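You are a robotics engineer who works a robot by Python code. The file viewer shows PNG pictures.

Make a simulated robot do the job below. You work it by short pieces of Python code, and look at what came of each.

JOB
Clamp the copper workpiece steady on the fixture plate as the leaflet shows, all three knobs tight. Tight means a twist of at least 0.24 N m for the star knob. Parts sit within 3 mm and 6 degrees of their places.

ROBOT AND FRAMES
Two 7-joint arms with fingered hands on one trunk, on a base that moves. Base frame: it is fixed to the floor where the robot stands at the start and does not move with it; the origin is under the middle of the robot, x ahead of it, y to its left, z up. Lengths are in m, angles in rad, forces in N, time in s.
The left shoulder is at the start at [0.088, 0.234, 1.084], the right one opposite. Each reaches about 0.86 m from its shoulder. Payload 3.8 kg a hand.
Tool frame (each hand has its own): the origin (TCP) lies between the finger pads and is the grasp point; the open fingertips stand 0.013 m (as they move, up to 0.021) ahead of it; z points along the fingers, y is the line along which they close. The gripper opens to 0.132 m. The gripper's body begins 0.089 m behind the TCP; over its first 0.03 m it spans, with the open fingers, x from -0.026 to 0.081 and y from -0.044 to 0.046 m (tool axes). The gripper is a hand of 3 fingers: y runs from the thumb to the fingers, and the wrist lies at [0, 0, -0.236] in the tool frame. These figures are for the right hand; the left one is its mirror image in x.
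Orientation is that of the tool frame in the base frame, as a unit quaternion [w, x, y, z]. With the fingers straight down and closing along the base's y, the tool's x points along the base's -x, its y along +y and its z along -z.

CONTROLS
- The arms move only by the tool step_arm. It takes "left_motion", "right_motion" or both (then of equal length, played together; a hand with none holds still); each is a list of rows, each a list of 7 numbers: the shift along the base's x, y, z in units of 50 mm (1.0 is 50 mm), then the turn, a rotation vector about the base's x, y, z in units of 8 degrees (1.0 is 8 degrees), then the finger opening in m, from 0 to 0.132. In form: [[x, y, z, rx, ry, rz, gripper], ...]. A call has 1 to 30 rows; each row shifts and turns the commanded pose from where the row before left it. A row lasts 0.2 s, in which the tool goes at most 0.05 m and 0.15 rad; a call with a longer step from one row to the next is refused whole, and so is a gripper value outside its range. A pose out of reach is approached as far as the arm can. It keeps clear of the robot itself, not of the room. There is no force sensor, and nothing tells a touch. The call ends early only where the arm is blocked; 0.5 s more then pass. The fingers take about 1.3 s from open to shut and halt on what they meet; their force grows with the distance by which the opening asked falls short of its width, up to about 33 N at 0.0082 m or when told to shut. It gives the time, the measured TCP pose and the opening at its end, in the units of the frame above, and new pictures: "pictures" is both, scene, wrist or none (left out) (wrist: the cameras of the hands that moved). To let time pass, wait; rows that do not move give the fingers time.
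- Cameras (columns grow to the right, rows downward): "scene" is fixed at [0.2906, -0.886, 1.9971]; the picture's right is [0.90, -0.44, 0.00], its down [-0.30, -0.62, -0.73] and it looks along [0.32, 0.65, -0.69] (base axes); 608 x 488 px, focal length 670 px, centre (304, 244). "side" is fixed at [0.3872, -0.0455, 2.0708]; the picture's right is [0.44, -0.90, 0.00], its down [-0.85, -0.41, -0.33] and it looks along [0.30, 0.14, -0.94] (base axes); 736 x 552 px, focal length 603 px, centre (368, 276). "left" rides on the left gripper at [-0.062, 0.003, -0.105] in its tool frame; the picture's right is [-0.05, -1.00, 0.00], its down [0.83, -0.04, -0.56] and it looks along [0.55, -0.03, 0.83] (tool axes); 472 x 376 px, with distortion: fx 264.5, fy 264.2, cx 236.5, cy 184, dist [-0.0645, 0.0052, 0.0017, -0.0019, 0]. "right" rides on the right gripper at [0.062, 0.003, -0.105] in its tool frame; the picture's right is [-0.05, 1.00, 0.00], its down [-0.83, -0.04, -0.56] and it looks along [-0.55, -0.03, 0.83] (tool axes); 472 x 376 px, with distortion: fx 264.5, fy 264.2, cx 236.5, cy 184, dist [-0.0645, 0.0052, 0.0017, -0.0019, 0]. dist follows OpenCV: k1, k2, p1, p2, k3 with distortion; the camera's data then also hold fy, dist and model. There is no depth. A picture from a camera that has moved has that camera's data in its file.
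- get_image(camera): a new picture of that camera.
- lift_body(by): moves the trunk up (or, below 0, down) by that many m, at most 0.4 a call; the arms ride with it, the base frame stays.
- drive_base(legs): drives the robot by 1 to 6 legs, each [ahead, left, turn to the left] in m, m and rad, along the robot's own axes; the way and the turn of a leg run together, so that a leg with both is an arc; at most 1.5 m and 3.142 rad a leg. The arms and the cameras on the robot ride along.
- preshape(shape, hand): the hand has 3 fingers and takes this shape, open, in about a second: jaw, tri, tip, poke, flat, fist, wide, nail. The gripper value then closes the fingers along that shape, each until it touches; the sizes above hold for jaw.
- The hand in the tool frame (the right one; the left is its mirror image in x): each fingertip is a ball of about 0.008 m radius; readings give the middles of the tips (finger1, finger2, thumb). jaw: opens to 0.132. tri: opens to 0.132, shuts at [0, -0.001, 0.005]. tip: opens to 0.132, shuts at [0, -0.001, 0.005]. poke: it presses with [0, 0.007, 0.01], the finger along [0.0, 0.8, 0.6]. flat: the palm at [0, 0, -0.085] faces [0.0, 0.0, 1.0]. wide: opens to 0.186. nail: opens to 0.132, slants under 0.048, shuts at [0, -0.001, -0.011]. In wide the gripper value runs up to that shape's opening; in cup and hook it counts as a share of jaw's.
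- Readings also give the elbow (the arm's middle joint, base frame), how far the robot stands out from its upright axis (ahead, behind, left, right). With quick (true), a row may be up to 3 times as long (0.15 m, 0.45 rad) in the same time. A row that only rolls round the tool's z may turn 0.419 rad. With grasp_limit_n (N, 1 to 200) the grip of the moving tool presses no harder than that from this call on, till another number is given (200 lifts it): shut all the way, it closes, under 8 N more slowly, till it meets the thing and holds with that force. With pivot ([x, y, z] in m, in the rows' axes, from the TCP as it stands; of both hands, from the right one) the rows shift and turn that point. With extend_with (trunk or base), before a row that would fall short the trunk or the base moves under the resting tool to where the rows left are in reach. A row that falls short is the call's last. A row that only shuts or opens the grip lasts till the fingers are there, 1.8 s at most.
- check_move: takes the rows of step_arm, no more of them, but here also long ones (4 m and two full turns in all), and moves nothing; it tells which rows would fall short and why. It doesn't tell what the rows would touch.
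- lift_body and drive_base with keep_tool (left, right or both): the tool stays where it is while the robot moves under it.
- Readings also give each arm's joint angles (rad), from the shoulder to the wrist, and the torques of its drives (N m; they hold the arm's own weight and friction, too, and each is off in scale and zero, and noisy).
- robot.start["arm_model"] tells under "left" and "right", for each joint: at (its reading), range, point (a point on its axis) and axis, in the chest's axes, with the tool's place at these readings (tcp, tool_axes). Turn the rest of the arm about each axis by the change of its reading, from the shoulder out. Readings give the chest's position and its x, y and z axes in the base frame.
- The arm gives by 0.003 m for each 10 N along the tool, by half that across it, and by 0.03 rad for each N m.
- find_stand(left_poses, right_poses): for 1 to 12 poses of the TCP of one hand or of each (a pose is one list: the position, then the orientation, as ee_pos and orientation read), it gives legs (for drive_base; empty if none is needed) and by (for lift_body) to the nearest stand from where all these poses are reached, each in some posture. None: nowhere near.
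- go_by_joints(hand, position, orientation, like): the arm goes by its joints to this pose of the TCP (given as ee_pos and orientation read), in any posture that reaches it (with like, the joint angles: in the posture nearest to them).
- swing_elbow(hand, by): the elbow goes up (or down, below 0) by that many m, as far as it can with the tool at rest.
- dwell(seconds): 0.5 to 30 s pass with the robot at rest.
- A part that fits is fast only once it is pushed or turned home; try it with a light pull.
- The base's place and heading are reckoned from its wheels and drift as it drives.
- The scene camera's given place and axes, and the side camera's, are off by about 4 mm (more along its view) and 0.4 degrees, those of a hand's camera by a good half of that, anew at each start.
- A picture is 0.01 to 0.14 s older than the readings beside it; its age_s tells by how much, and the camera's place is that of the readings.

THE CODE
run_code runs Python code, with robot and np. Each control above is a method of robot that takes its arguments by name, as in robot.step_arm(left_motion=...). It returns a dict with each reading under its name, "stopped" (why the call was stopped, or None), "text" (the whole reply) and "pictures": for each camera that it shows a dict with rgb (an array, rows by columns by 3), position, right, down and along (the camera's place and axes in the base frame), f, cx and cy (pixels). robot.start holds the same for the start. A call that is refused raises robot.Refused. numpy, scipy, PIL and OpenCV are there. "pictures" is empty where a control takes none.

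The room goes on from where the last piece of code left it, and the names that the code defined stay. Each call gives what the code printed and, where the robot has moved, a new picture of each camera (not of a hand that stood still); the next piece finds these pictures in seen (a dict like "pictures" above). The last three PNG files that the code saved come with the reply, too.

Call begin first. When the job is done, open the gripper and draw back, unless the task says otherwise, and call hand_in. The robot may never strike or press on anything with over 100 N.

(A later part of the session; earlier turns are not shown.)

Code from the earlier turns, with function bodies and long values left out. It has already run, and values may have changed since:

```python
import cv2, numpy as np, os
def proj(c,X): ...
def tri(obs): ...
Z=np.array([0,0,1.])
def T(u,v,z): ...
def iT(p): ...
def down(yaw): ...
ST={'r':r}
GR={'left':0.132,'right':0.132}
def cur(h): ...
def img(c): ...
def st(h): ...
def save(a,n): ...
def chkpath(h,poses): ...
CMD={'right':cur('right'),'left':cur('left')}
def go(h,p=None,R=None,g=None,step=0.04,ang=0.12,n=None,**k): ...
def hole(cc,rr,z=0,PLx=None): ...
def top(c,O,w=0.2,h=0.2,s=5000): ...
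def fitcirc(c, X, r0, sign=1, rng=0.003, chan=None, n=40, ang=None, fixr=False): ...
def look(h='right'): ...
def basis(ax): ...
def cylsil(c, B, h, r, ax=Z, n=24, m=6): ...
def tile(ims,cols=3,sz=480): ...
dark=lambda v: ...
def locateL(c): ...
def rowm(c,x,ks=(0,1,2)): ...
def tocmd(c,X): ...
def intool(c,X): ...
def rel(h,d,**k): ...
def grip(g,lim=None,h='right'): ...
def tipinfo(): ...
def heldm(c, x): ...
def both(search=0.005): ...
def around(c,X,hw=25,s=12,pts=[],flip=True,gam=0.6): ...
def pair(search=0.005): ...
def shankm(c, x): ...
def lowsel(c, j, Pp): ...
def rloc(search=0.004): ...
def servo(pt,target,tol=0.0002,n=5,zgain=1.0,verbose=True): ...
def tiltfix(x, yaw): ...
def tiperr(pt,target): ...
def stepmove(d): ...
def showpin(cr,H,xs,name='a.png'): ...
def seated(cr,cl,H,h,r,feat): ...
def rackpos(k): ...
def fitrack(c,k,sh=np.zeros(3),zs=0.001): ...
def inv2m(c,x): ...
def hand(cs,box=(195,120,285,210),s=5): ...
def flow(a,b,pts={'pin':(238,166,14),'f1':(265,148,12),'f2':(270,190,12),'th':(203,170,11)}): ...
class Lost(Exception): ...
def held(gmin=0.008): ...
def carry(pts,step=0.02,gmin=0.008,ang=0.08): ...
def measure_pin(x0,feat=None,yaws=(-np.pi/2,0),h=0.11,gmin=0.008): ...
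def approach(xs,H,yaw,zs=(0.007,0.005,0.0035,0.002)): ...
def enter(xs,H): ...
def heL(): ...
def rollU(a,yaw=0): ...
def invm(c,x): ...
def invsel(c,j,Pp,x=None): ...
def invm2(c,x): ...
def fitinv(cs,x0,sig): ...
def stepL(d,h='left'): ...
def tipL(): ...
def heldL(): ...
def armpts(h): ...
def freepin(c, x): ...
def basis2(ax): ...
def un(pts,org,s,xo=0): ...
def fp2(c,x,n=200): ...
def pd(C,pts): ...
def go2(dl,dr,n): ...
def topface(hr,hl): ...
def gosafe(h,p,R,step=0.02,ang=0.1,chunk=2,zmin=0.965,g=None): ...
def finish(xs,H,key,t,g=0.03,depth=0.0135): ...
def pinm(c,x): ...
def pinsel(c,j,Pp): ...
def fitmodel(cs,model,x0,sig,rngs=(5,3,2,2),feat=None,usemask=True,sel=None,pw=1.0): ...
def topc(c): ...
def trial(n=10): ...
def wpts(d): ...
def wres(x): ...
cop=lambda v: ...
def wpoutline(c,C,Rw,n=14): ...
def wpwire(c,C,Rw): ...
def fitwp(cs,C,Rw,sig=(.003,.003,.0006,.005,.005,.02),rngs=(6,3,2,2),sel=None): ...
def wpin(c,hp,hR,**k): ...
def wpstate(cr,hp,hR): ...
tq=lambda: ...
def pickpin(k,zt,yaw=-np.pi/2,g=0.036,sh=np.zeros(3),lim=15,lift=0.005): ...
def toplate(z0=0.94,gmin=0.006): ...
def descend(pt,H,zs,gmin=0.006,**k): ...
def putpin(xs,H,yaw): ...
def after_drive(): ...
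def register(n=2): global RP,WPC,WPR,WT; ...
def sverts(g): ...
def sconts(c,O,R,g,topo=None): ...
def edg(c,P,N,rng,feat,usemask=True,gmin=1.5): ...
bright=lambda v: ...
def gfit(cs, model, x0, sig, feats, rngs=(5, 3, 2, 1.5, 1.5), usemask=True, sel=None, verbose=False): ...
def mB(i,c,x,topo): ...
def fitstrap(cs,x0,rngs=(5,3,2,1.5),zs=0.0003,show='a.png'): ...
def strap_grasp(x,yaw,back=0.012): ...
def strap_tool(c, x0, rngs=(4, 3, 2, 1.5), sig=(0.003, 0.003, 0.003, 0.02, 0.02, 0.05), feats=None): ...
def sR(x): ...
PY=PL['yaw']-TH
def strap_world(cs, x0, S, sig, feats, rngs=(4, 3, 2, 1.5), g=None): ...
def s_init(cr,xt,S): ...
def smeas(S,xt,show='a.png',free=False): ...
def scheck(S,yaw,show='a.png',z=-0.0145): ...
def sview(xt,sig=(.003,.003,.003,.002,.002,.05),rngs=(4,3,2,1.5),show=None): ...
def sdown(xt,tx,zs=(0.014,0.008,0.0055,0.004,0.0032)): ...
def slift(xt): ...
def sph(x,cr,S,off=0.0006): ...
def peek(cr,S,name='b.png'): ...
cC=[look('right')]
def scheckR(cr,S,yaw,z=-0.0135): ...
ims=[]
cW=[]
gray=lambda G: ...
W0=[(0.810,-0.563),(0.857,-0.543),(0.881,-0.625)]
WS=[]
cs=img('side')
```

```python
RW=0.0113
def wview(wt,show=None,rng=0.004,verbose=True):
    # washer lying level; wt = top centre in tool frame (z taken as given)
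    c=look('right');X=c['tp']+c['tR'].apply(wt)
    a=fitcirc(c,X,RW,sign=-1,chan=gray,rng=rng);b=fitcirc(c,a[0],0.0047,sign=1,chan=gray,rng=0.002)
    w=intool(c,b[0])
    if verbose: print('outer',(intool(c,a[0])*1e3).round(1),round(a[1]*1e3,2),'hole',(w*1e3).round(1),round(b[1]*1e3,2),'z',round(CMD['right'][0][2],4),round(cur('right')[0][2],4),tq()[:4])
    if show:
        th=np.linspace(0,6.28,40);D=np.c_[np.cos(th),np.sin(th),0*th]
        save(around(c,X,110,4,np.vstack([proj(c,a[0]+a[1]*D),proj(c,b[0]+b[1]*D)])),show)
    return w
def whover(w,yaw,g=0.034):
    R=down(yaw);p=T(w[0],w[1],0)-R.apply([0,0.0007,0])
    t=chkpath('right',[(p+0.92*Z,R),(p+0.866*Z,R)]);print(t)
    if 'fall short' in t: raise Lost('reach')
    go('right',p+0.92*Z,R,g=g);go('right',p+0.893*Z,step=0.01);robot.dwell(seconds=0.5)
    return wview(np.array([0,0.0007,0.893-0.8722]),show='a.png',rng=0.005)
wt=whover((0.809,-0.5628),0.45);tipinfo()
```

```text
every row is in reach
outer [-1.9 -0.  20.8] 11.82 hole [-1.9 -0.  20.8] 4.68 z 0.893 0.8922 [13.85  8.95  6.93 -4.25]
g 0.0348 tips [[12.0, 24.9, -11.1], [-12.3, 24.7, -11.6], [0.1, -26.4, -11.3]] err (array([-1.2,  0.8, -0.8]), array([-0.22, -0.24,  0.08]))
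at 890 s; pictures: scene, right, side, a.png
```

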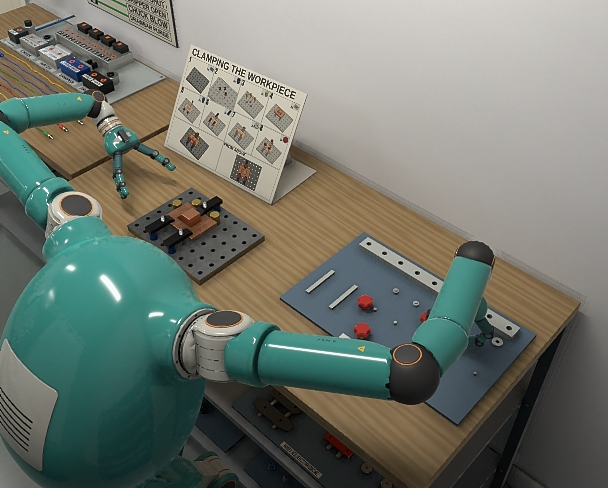

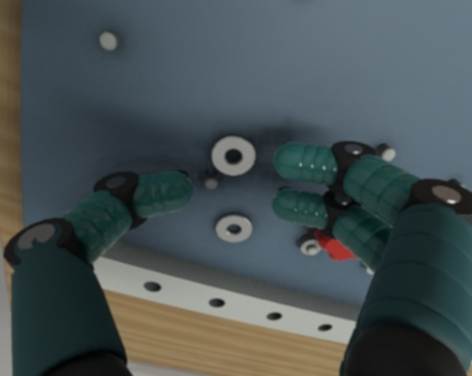

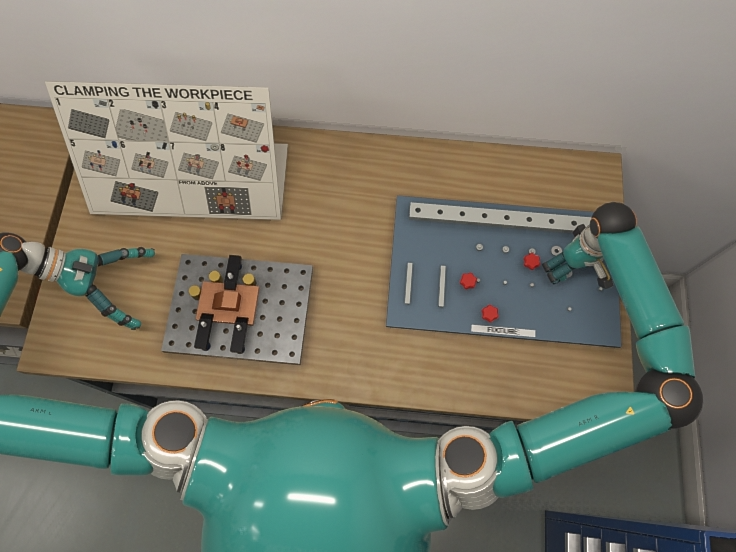

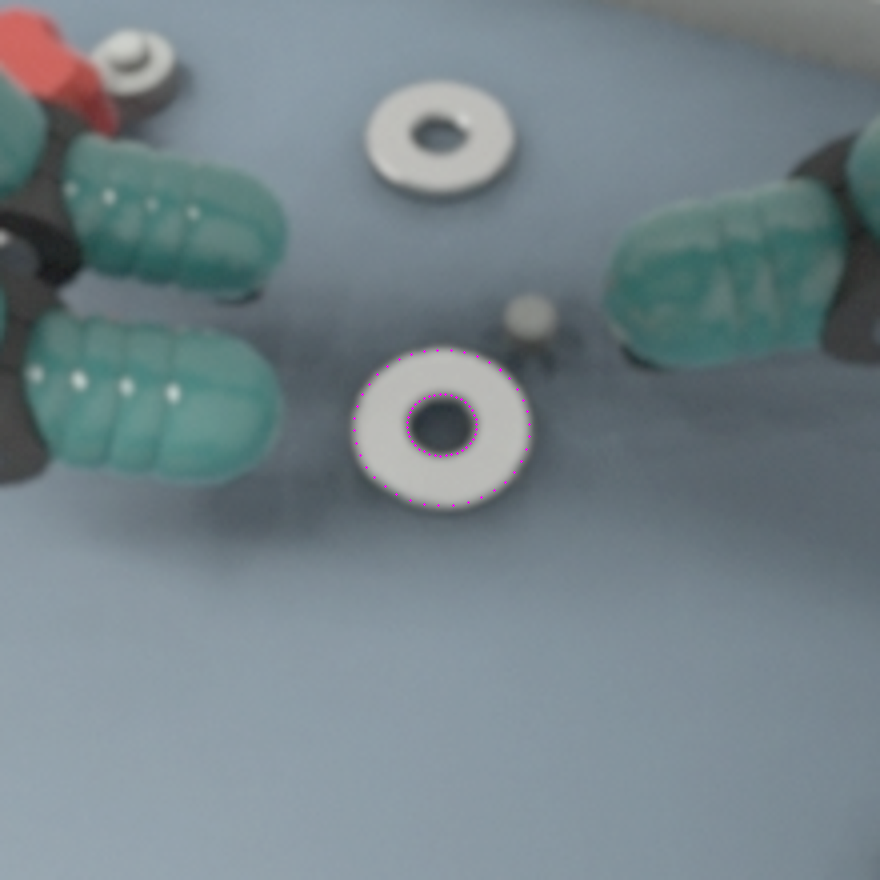

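```python
def wdown(wt,zs=(0.881,0.874,0.8705,0.869,0.8675,0.8663)):
    for k,z in enumerate(zs):
        dz=CMD['right'][0][2]-z
        d=np.array([wt[0]-0.0003,wt[1]-0.0007,dz]) if k<2 else np.array([0,0,dz])
        stepmove(CMD['right'][1].apply(d));wt=wview(wt-d,show='a.png',rng=0.003)
    return wt
wt=wdown(wt);tipinfo()
```

```text
outer [-0.6  0.7  8.8] 11.82 hole [-0.6  0.6  8.8] 4.74 z 0.881 0.88 [14.23  9.65  6.87 -3.79]
outer [0.8 1.1 1.8] 11.9 hole [0.8 1.1 1.8] 4.77 z 0.874 0.8722 [14.46 10.44  6.97 -3.77]
outer [ 1.   1.2 -1.7] 11.85 hole [ 0.9  1.2 -1.7] 4.8 z 0.8705 0.8702 [14.56  9.64  6.93 -3.82]
outer [ 1.   1.2 -3.2] 11.83 hole [ 0.9  1.2 -3.2] 4.79 z 0.869 0.8683 [14.02  9.75  6.98 -3.84]
outer [ 1.4  1.2 -4.7] 11.77 hole [ 1.3  1.1 -4.7] 4.76 z 0.8675 0.8671 [13.18  9.    6.42 -4.12]
outer [ 1.7  0.9 -5.9] 11.72 hole [ 1.6  0.9 -5.9] 4.73 z 0.8663 0.8674 [12.59  8.78  5.79 -4.08]
g 0.0342 tips [[12.0, 24.9, -11.1], [-12.3, 24.7, -11.6], [0.1, -26.4, -11.3]] err (array([-1.2,  0.1,  1.1]), array([ 0.01, -0.23,  0.08]))
at 896 s; pictures: scene, right, side, a.png
```

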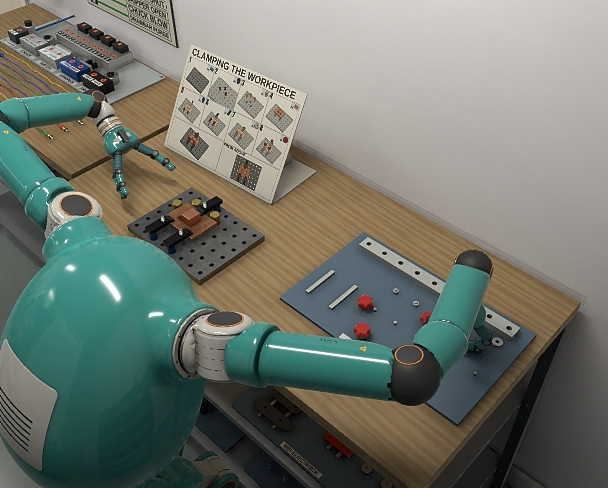

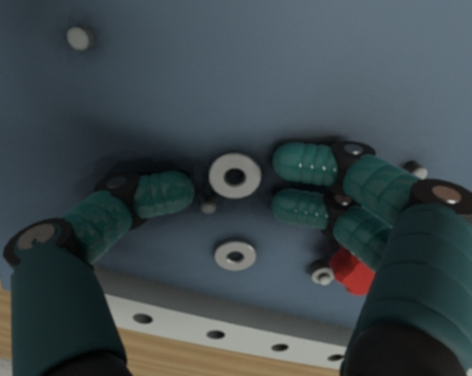

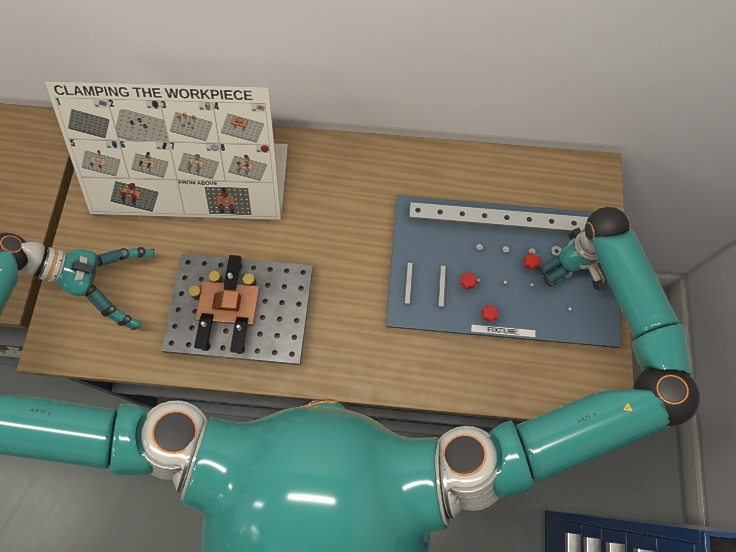

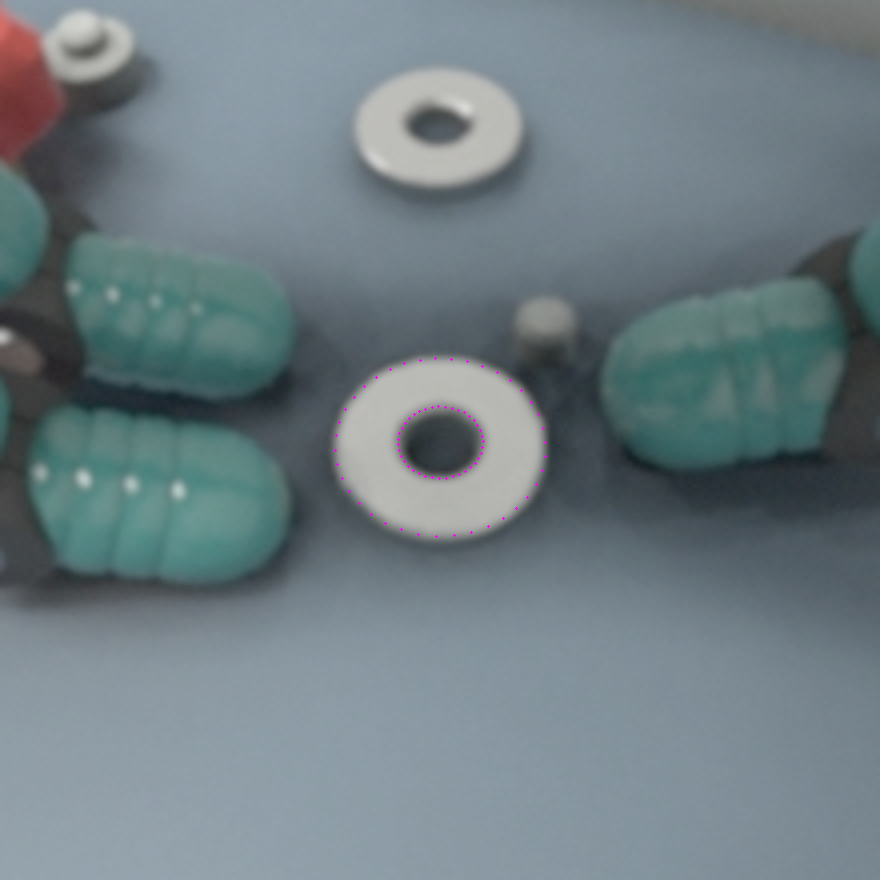

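```python
stepmove(0.0008*Z)
grip(0.0,5);tipinfo()
c0=look('right')
rel('right',0.008*Z,step=0.004);robot.dwell(seconds=0.5);tipinfo()
c1=look('right')
save(np.hstack([around(c,c['tp']+c['tR'].apply([0,0,-0.004]),70,5,[],gam=0.8) for c in (c0,c1)]),'a.png')
```

```text
g 0.0203 tips [[11.2, 16.4, -11.3], [-12.2, 16.0, -11.5], [-0.5, -19.6, -12.1]] err (array([-1.1, -0.2, -0.1]), array([-0.1 , -0.23,  0.08]))
g 0.0127 tips [[11.8, 13.3, -11.3], [-11.1, 11.5, -10.3], [-0.5, -16.8, -12.5]] err (array([-2.6, -1.3, -0.7]), array([-0.1 , -0.23,  0.08]))
at 899 s; pictures: scene, right, side, a.png
```

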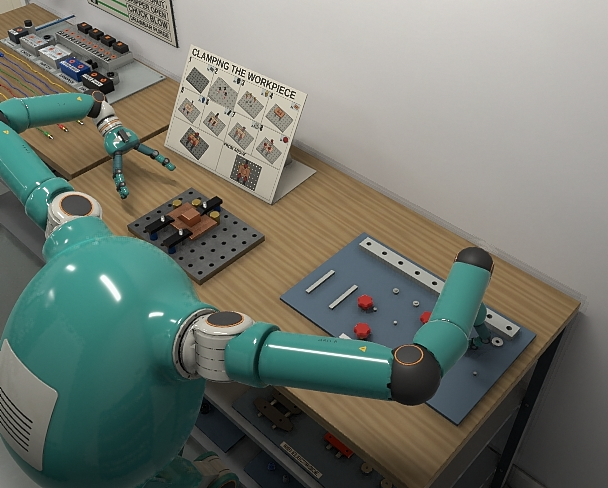

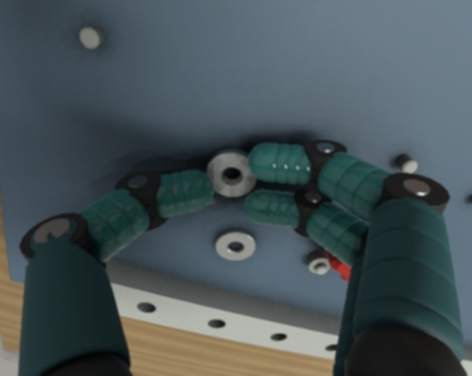

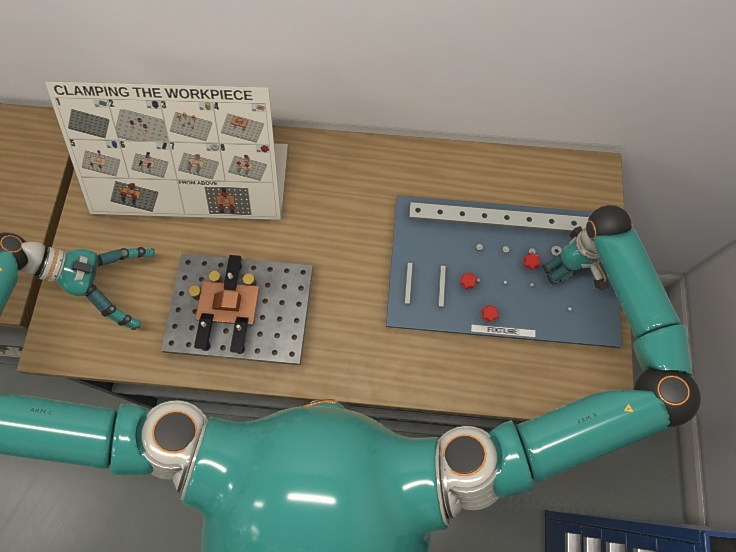

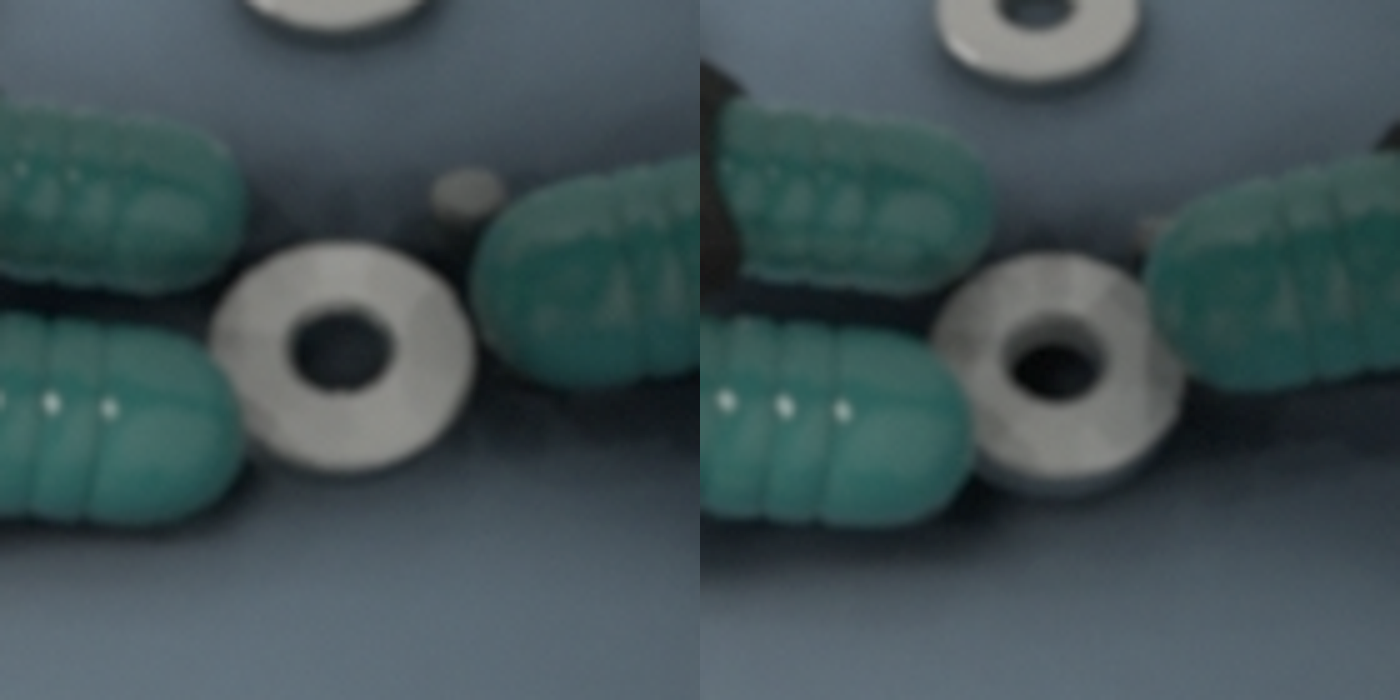

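```python
WG=dict(R=0.0118,r=0.00475,t=0.004)
def wconts(c,O,ax,g,n=40):
    e1,e2,ax=basis(ax);d=np.array(c['position'])-O;a=np.arctan2(d@e2,d@e1)
    def arc(a0,half,r,z,n):
        th=a0+np.linspace(-half,half,n);D=np.outer(np.cos(th),e1)+np.outer(np.sin(th),e2)
        P=proj(c,O+D*r+z*ax);Nn=proj(c,O+D*r*1.02+z*ax)-P
        Tn=np.gradient(P,axis=0);M=np.c_[Tn[:,1],-Tn[:,0]];M/=np.linalg.norm(M,axis=1,keepdims=True);M*=np.sign((M*Nn).sum(1))[:,None];return P,M
    return [arc(a,3.06,g['R'],0,n),arc(a,1.5,g['r'],0,14),arc(a+np.pi,1.2,g['r'],0,10)]
def wtool(c,x0,sig=(.003,.003,.003,.08,.08),rngs=(4,3,2,1.5)):
    def m(i,c,x,topo): return wconts(c,c['tp']+c['tR'].apply(x[:3]),c['tR'].apply([x[3],x[4],-1.]),WG),None
    x,e,n=gfit([c],m,x0,sig,[bright,dark,dark],rngs=rngs,verbose=False)
    print('washer',(x[:3]*1e3).round(1),np.degrees(x[3:]).round(1),round(e,2),n,'g',ST['r']['right_gripper_width'])
    return x,np.vstack([P for P,N in m(0,c,x,None)[0]])
x0,P0=wtool(c0,[0.001,0.0005,-0.0045,0,0]);x1,P1=wtool(c1,[0.001,-0.001,-0.002,0,0])
robot.dwell(seconds=2);rel('right',0.006*Z,step=0.003);robot.dwell(seconds=1);c2=look('right');x2,P2=wtool(c2,x1);tipinfo()
save(np.hstack([around(c,c['tp']+c['tR'].apply([0,0,-0.004]),45,6,P,gam=0.7) for c,P in ((c0,P0),(c1,P1),(c2,P2))]),'a.png')
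```

```text
washer [ 1.3  0.9 -5.9] [-0.  -0.9] 0.17 55 g 0.0127
washer [ 0.5 -0.6 -2.7] [ 0.7 -2.4] 0.26 48 g 0.0127
washer [ 2.2  0.3 -5.7] [-1.9 -3.8] 0.23 42 g 0.0123
g 0.0123 tips [[12.2, 15.5, -10.1], [-12.4, 11.8, -9.7], [-0.5, -16.8, -12.5]] err (array([-0.8, -0.5, -0.4]), array([-0.1 , -0.23,  0.08]))
at 903 s; pictures: scene, right, side, a.png
```

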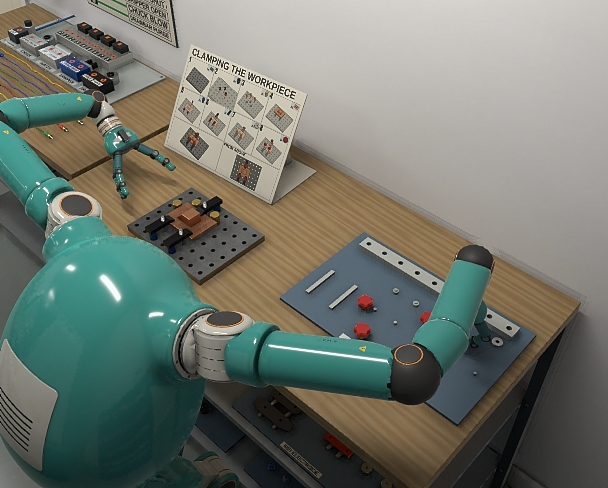

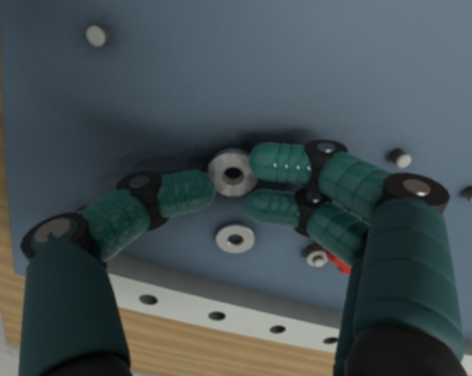

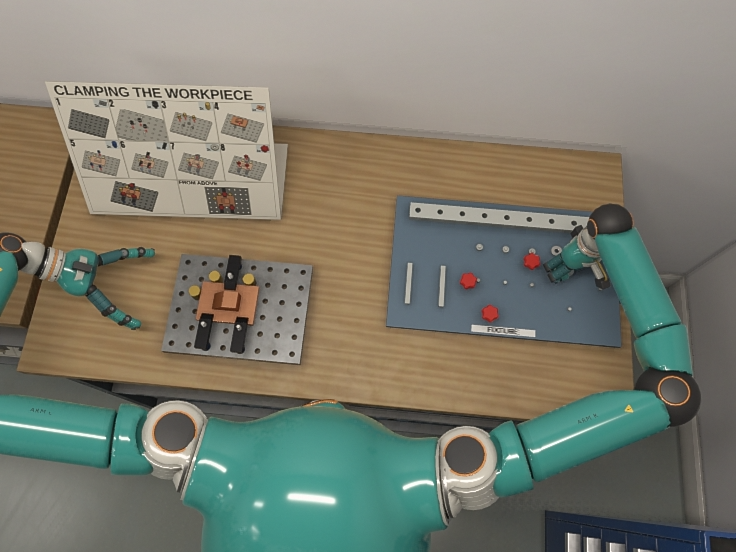

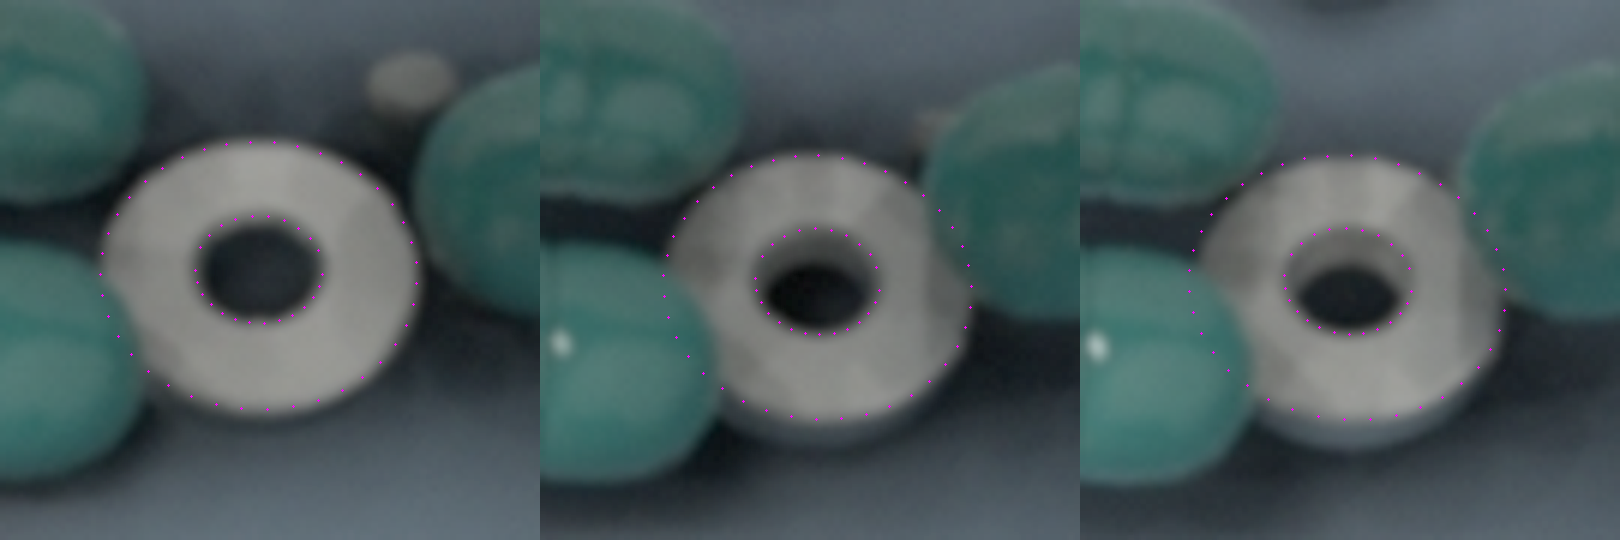

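```python
def wcarry(S,yaw0,yaw=None):
    yaw=PY if yaw is None else yaw
    p=iT(CMD['right'][0]);s=iT(S)
    pts=[(T(p[0],p[1],0.91),down(yaw0)),(T(0.81,-0.45,0.912),down(0.7*yaw0+0.3*yaw)),(T(0.79,-0.25,0.912),down(0.4*yaw0+0.6*yaw)),(T((0.79+s[0])/2,-0.1,0.915),down(yaw)),(T(s[0],-0.03,0.945),down(yaw)),(S+0.02*Z,down(yaw))]
    t=chkpath('right',pts+[(S-0.015*Z,down(yaw))]);print(t)
    if 'fall short' in t: raise Lost('reach')
    carry(pts,gmin=0.007,step=0.016);robot.dwell(seconds=0.5)
def wshow(x,S,name='a.png'):
    cr,cl=both();O=cr['tp']+cr['tR'].apply(x[:3]);ax=cr['tR'].apply([x[3],x[4],-1.]);print(len(cr['det']),round(cr['e'],3),iT(O-S)*1e3)
    P=np.vstack([P for P,N in wconts(cr,O,ax,WG)])
    save(np.hstack([around(cr,O,45,8,np.vstack([P,cylsil(cr,S-0.013*Z,0.013,0.004)]),gam=0.7),around(cl,O,30,12,np.vstack([cylsil(cl,O-WG['t']*ax,WG['t'],WG['R'],ax),cylsil(cl,S-0.013*Z,0.013,0.004)]))]),name)
    return cr,cl
WG['t']=0.005
S=hole(4,2,0.048)
wcarry(S,0.45)
c=look('right');xw,P=wtool(c,[0.001,0,-0.004,0,0],sig=(.003,.003,.002,.04,.04));cr,cl=wshow(xw,S)
```

```text
every row is in reach
 g 0.0122 g 0.0122 g 0.0122 g 0.0122 g 0.0122 g 0.0122
washer [ 0.6 -0.2 -3.5] [-2.  1.] 0.19 45 g 0.0122
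11 0.046 [-0.4631 -1.4364 21.8058]
at 916 s; pictures: scene, right, side, a.png
```

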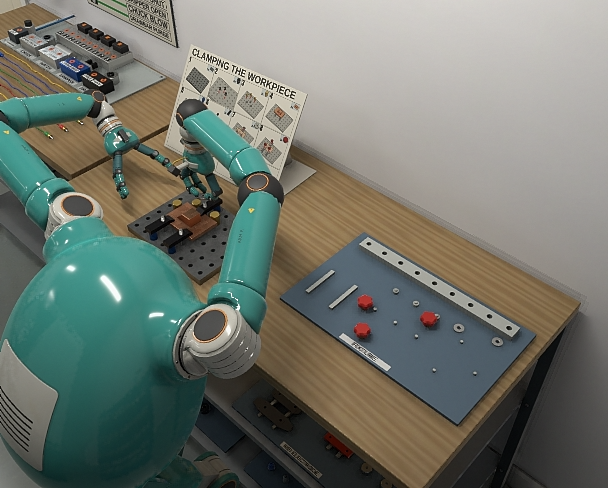

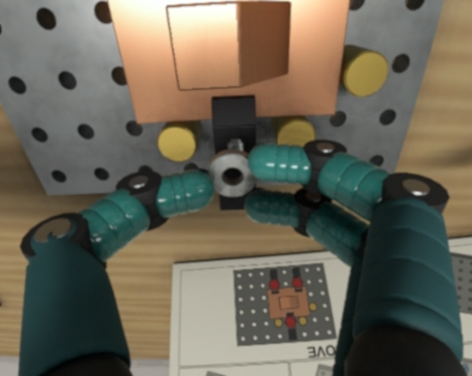

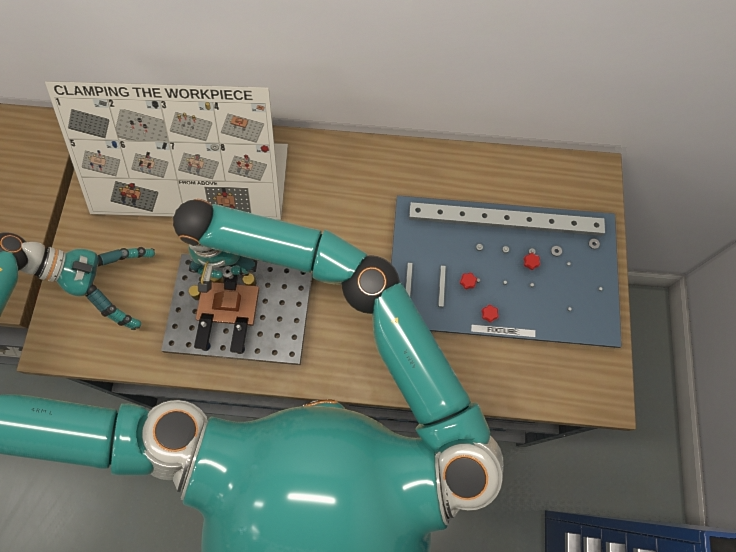

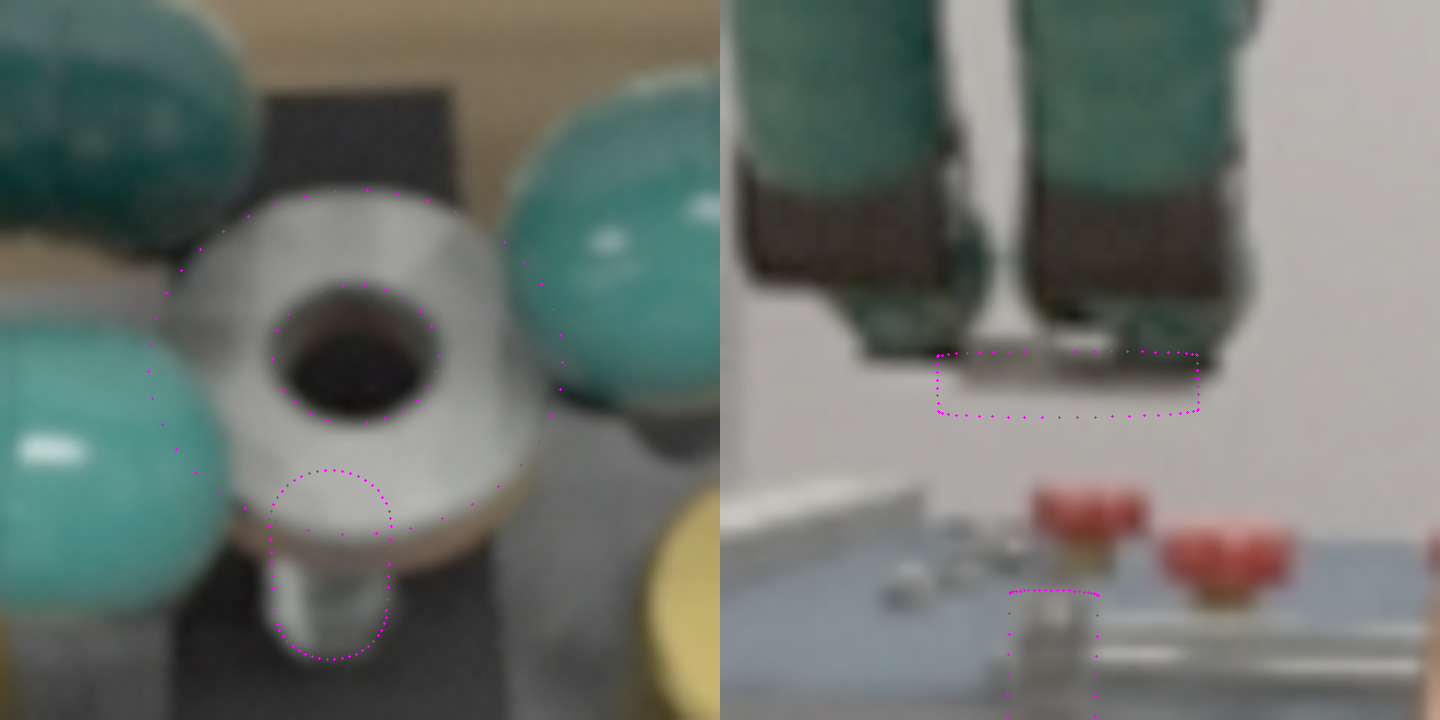

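```python
WG['t']=0.0043
def wray(c,x,z=-0.0049):
    o=intool(c,np.array(c['position']));p=x[:3];return np.r_[o+(p-o)*(z-o[2])/(p[2]-o[2]),x[3:]]
xw=wray(c,xw);print(xw)
cr,e=descend(xw[:3],S,[0.015,0.011,0.0085,0.007,0.0055],gain=0.9,gmin=0.007)
cr,cl=wshow(xw,S);peek(cr,S)
```

```text
[ 0.0014 -0.0001 -0.0049 -0.0349  0.0176]
 z15.0 [-0.15 -0.72 15.25] 7 0.039
 z11.0 [-0.43 -0.26 11.42] 8 0.06
 z8.5 [-0.46 -0.23  8.17] 8 0.048
 z7.0 [-0.61 -0.26  7.16] 8 0.044
 z5.5 [-0.57 -0.15  5.64] 8 0.048
8 0.048 [-0.5699 -0.1627  5.6341]
at 920 s; pictures: scene, right, side, a.png, b.png
```

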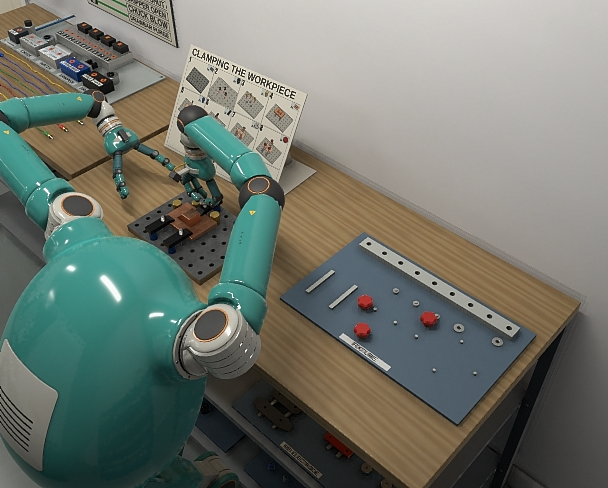

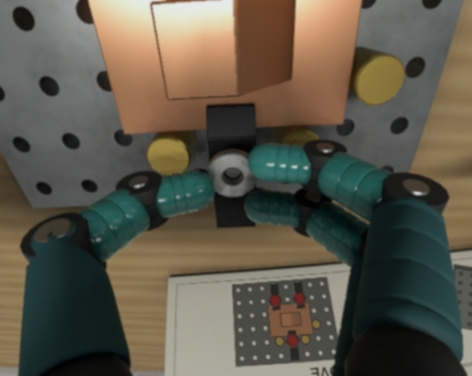

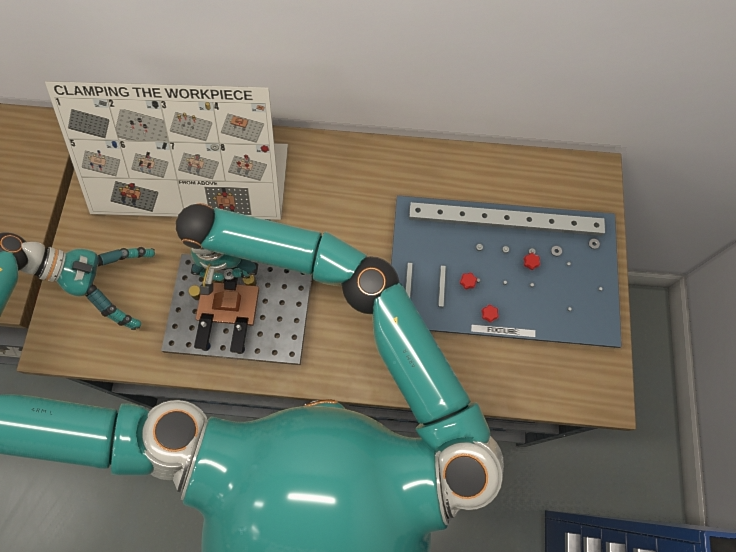

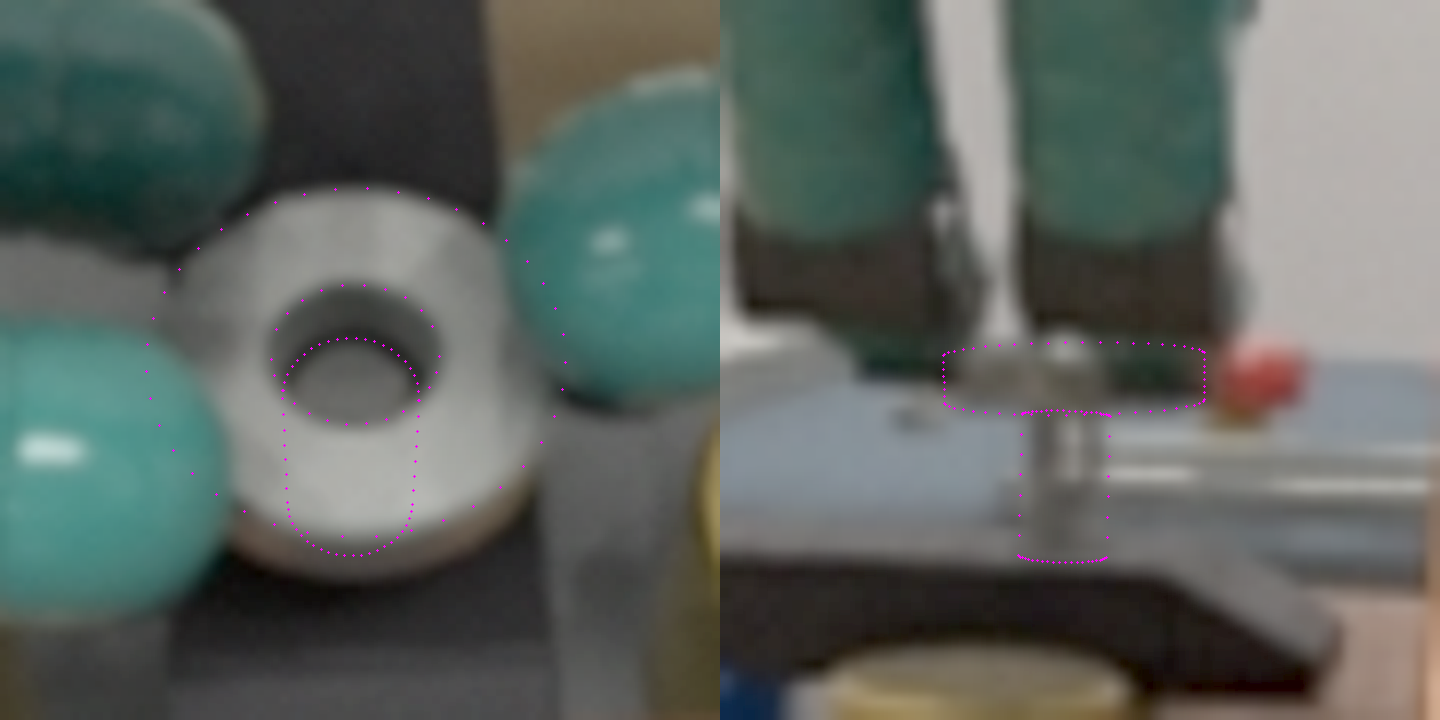

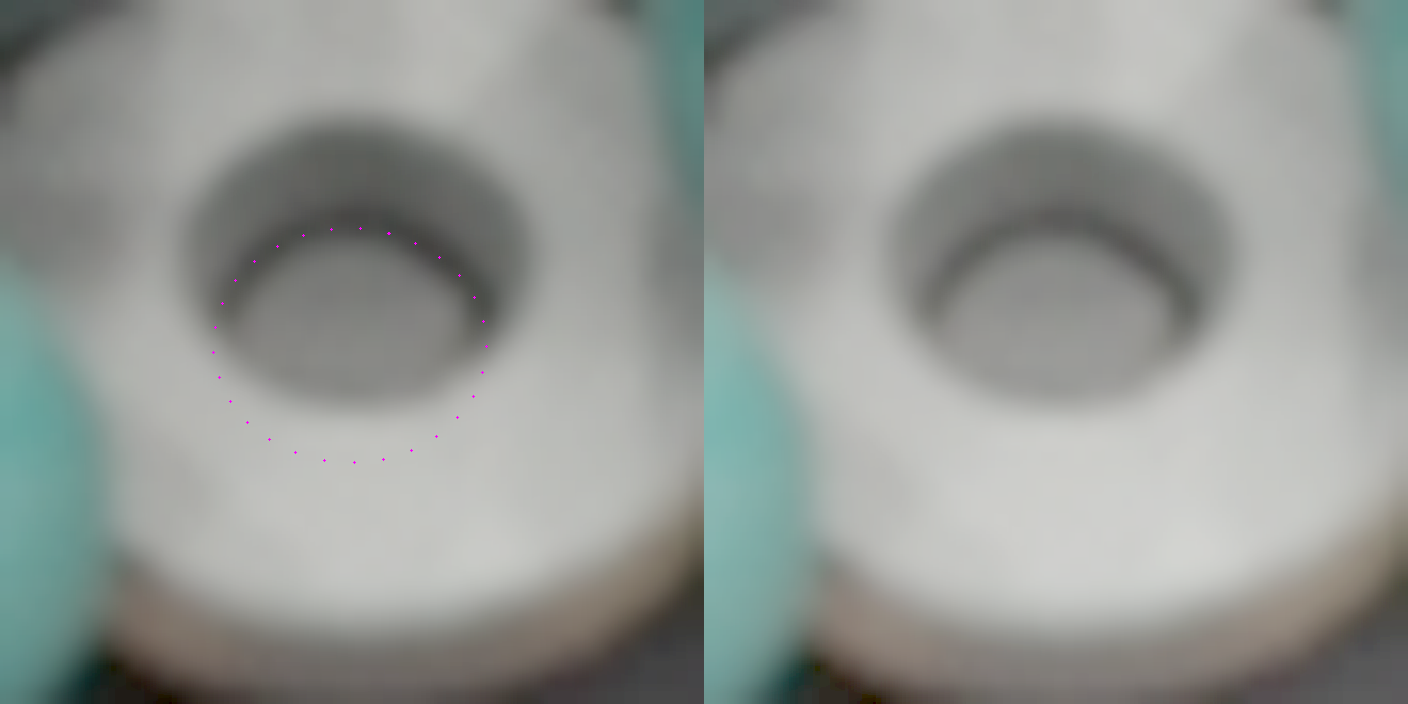

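```python
def wfinish(xw,S,zs1=(0.0042,0.0028,0.001),zs2=(-0.002,-0.005,-0.0075)):
    cr,e=descend(xw[:3],S,list(zs1),gain=0.7,gmin=0.007,dz=0.0002)
    c=look('right');x2,P=wtool(c,xw,sig=(.003,.003,.0002,.01,.01));peek(cr,S)
    if np.linalg.norm(x2[:2]-xw[:2])>0.0012 or abs(e[2]-zs1[-1]*1e3)>1.2: raise Lost('washer caught')
    cr,e=descend(xw[:3],S,list(zs2),gain=0.4,gmin=0.007)
    wshow(xw,S,'c.png')
    grip(0.028);robot.dwell(seconds=0.5);rel('right',0.03*Z,step=0.006);grip(0.046);robot.dwell(seconds=0.5)
    cr,cl=both();O=S-0.0095*Z
    save(np.hstack([around(cr,O,45,8,[],gam=0.7),around(cl,O,30,12,np.vstack([cylsil(cl,O-WG['t']*Z,WG['t'],WG['R']),cylsil(cl,O,0.0095,0.004)]))]),'a.png')
wfinish(xw,S)
```

```text
z4.2 [-0.6  -0.15  4.09] 8 0.034
 z2.8 [ 0.69 -0.28  2.95] 7 0.036
 z1.0 [ 0.76 -0.15  0.37] 7 0.044
washer [ 1.5 -0.1 -4.9] [-2.3  1.1] 0.33 46 g 0.0122
 z-2.0 [ 0.03 -0.55 -1.9 ] 6 0.065
 z-5.0 [-0.23 -0.47 -4.47] 6 0.07
 z-7.5 [-0.15 -0.37 -7.27] 5 0.043
5 0.048 [-0.1289 -0.3049 -7.2637]
at 929 s; pictures: scene, right, side, b.png, c.png, a.png
```

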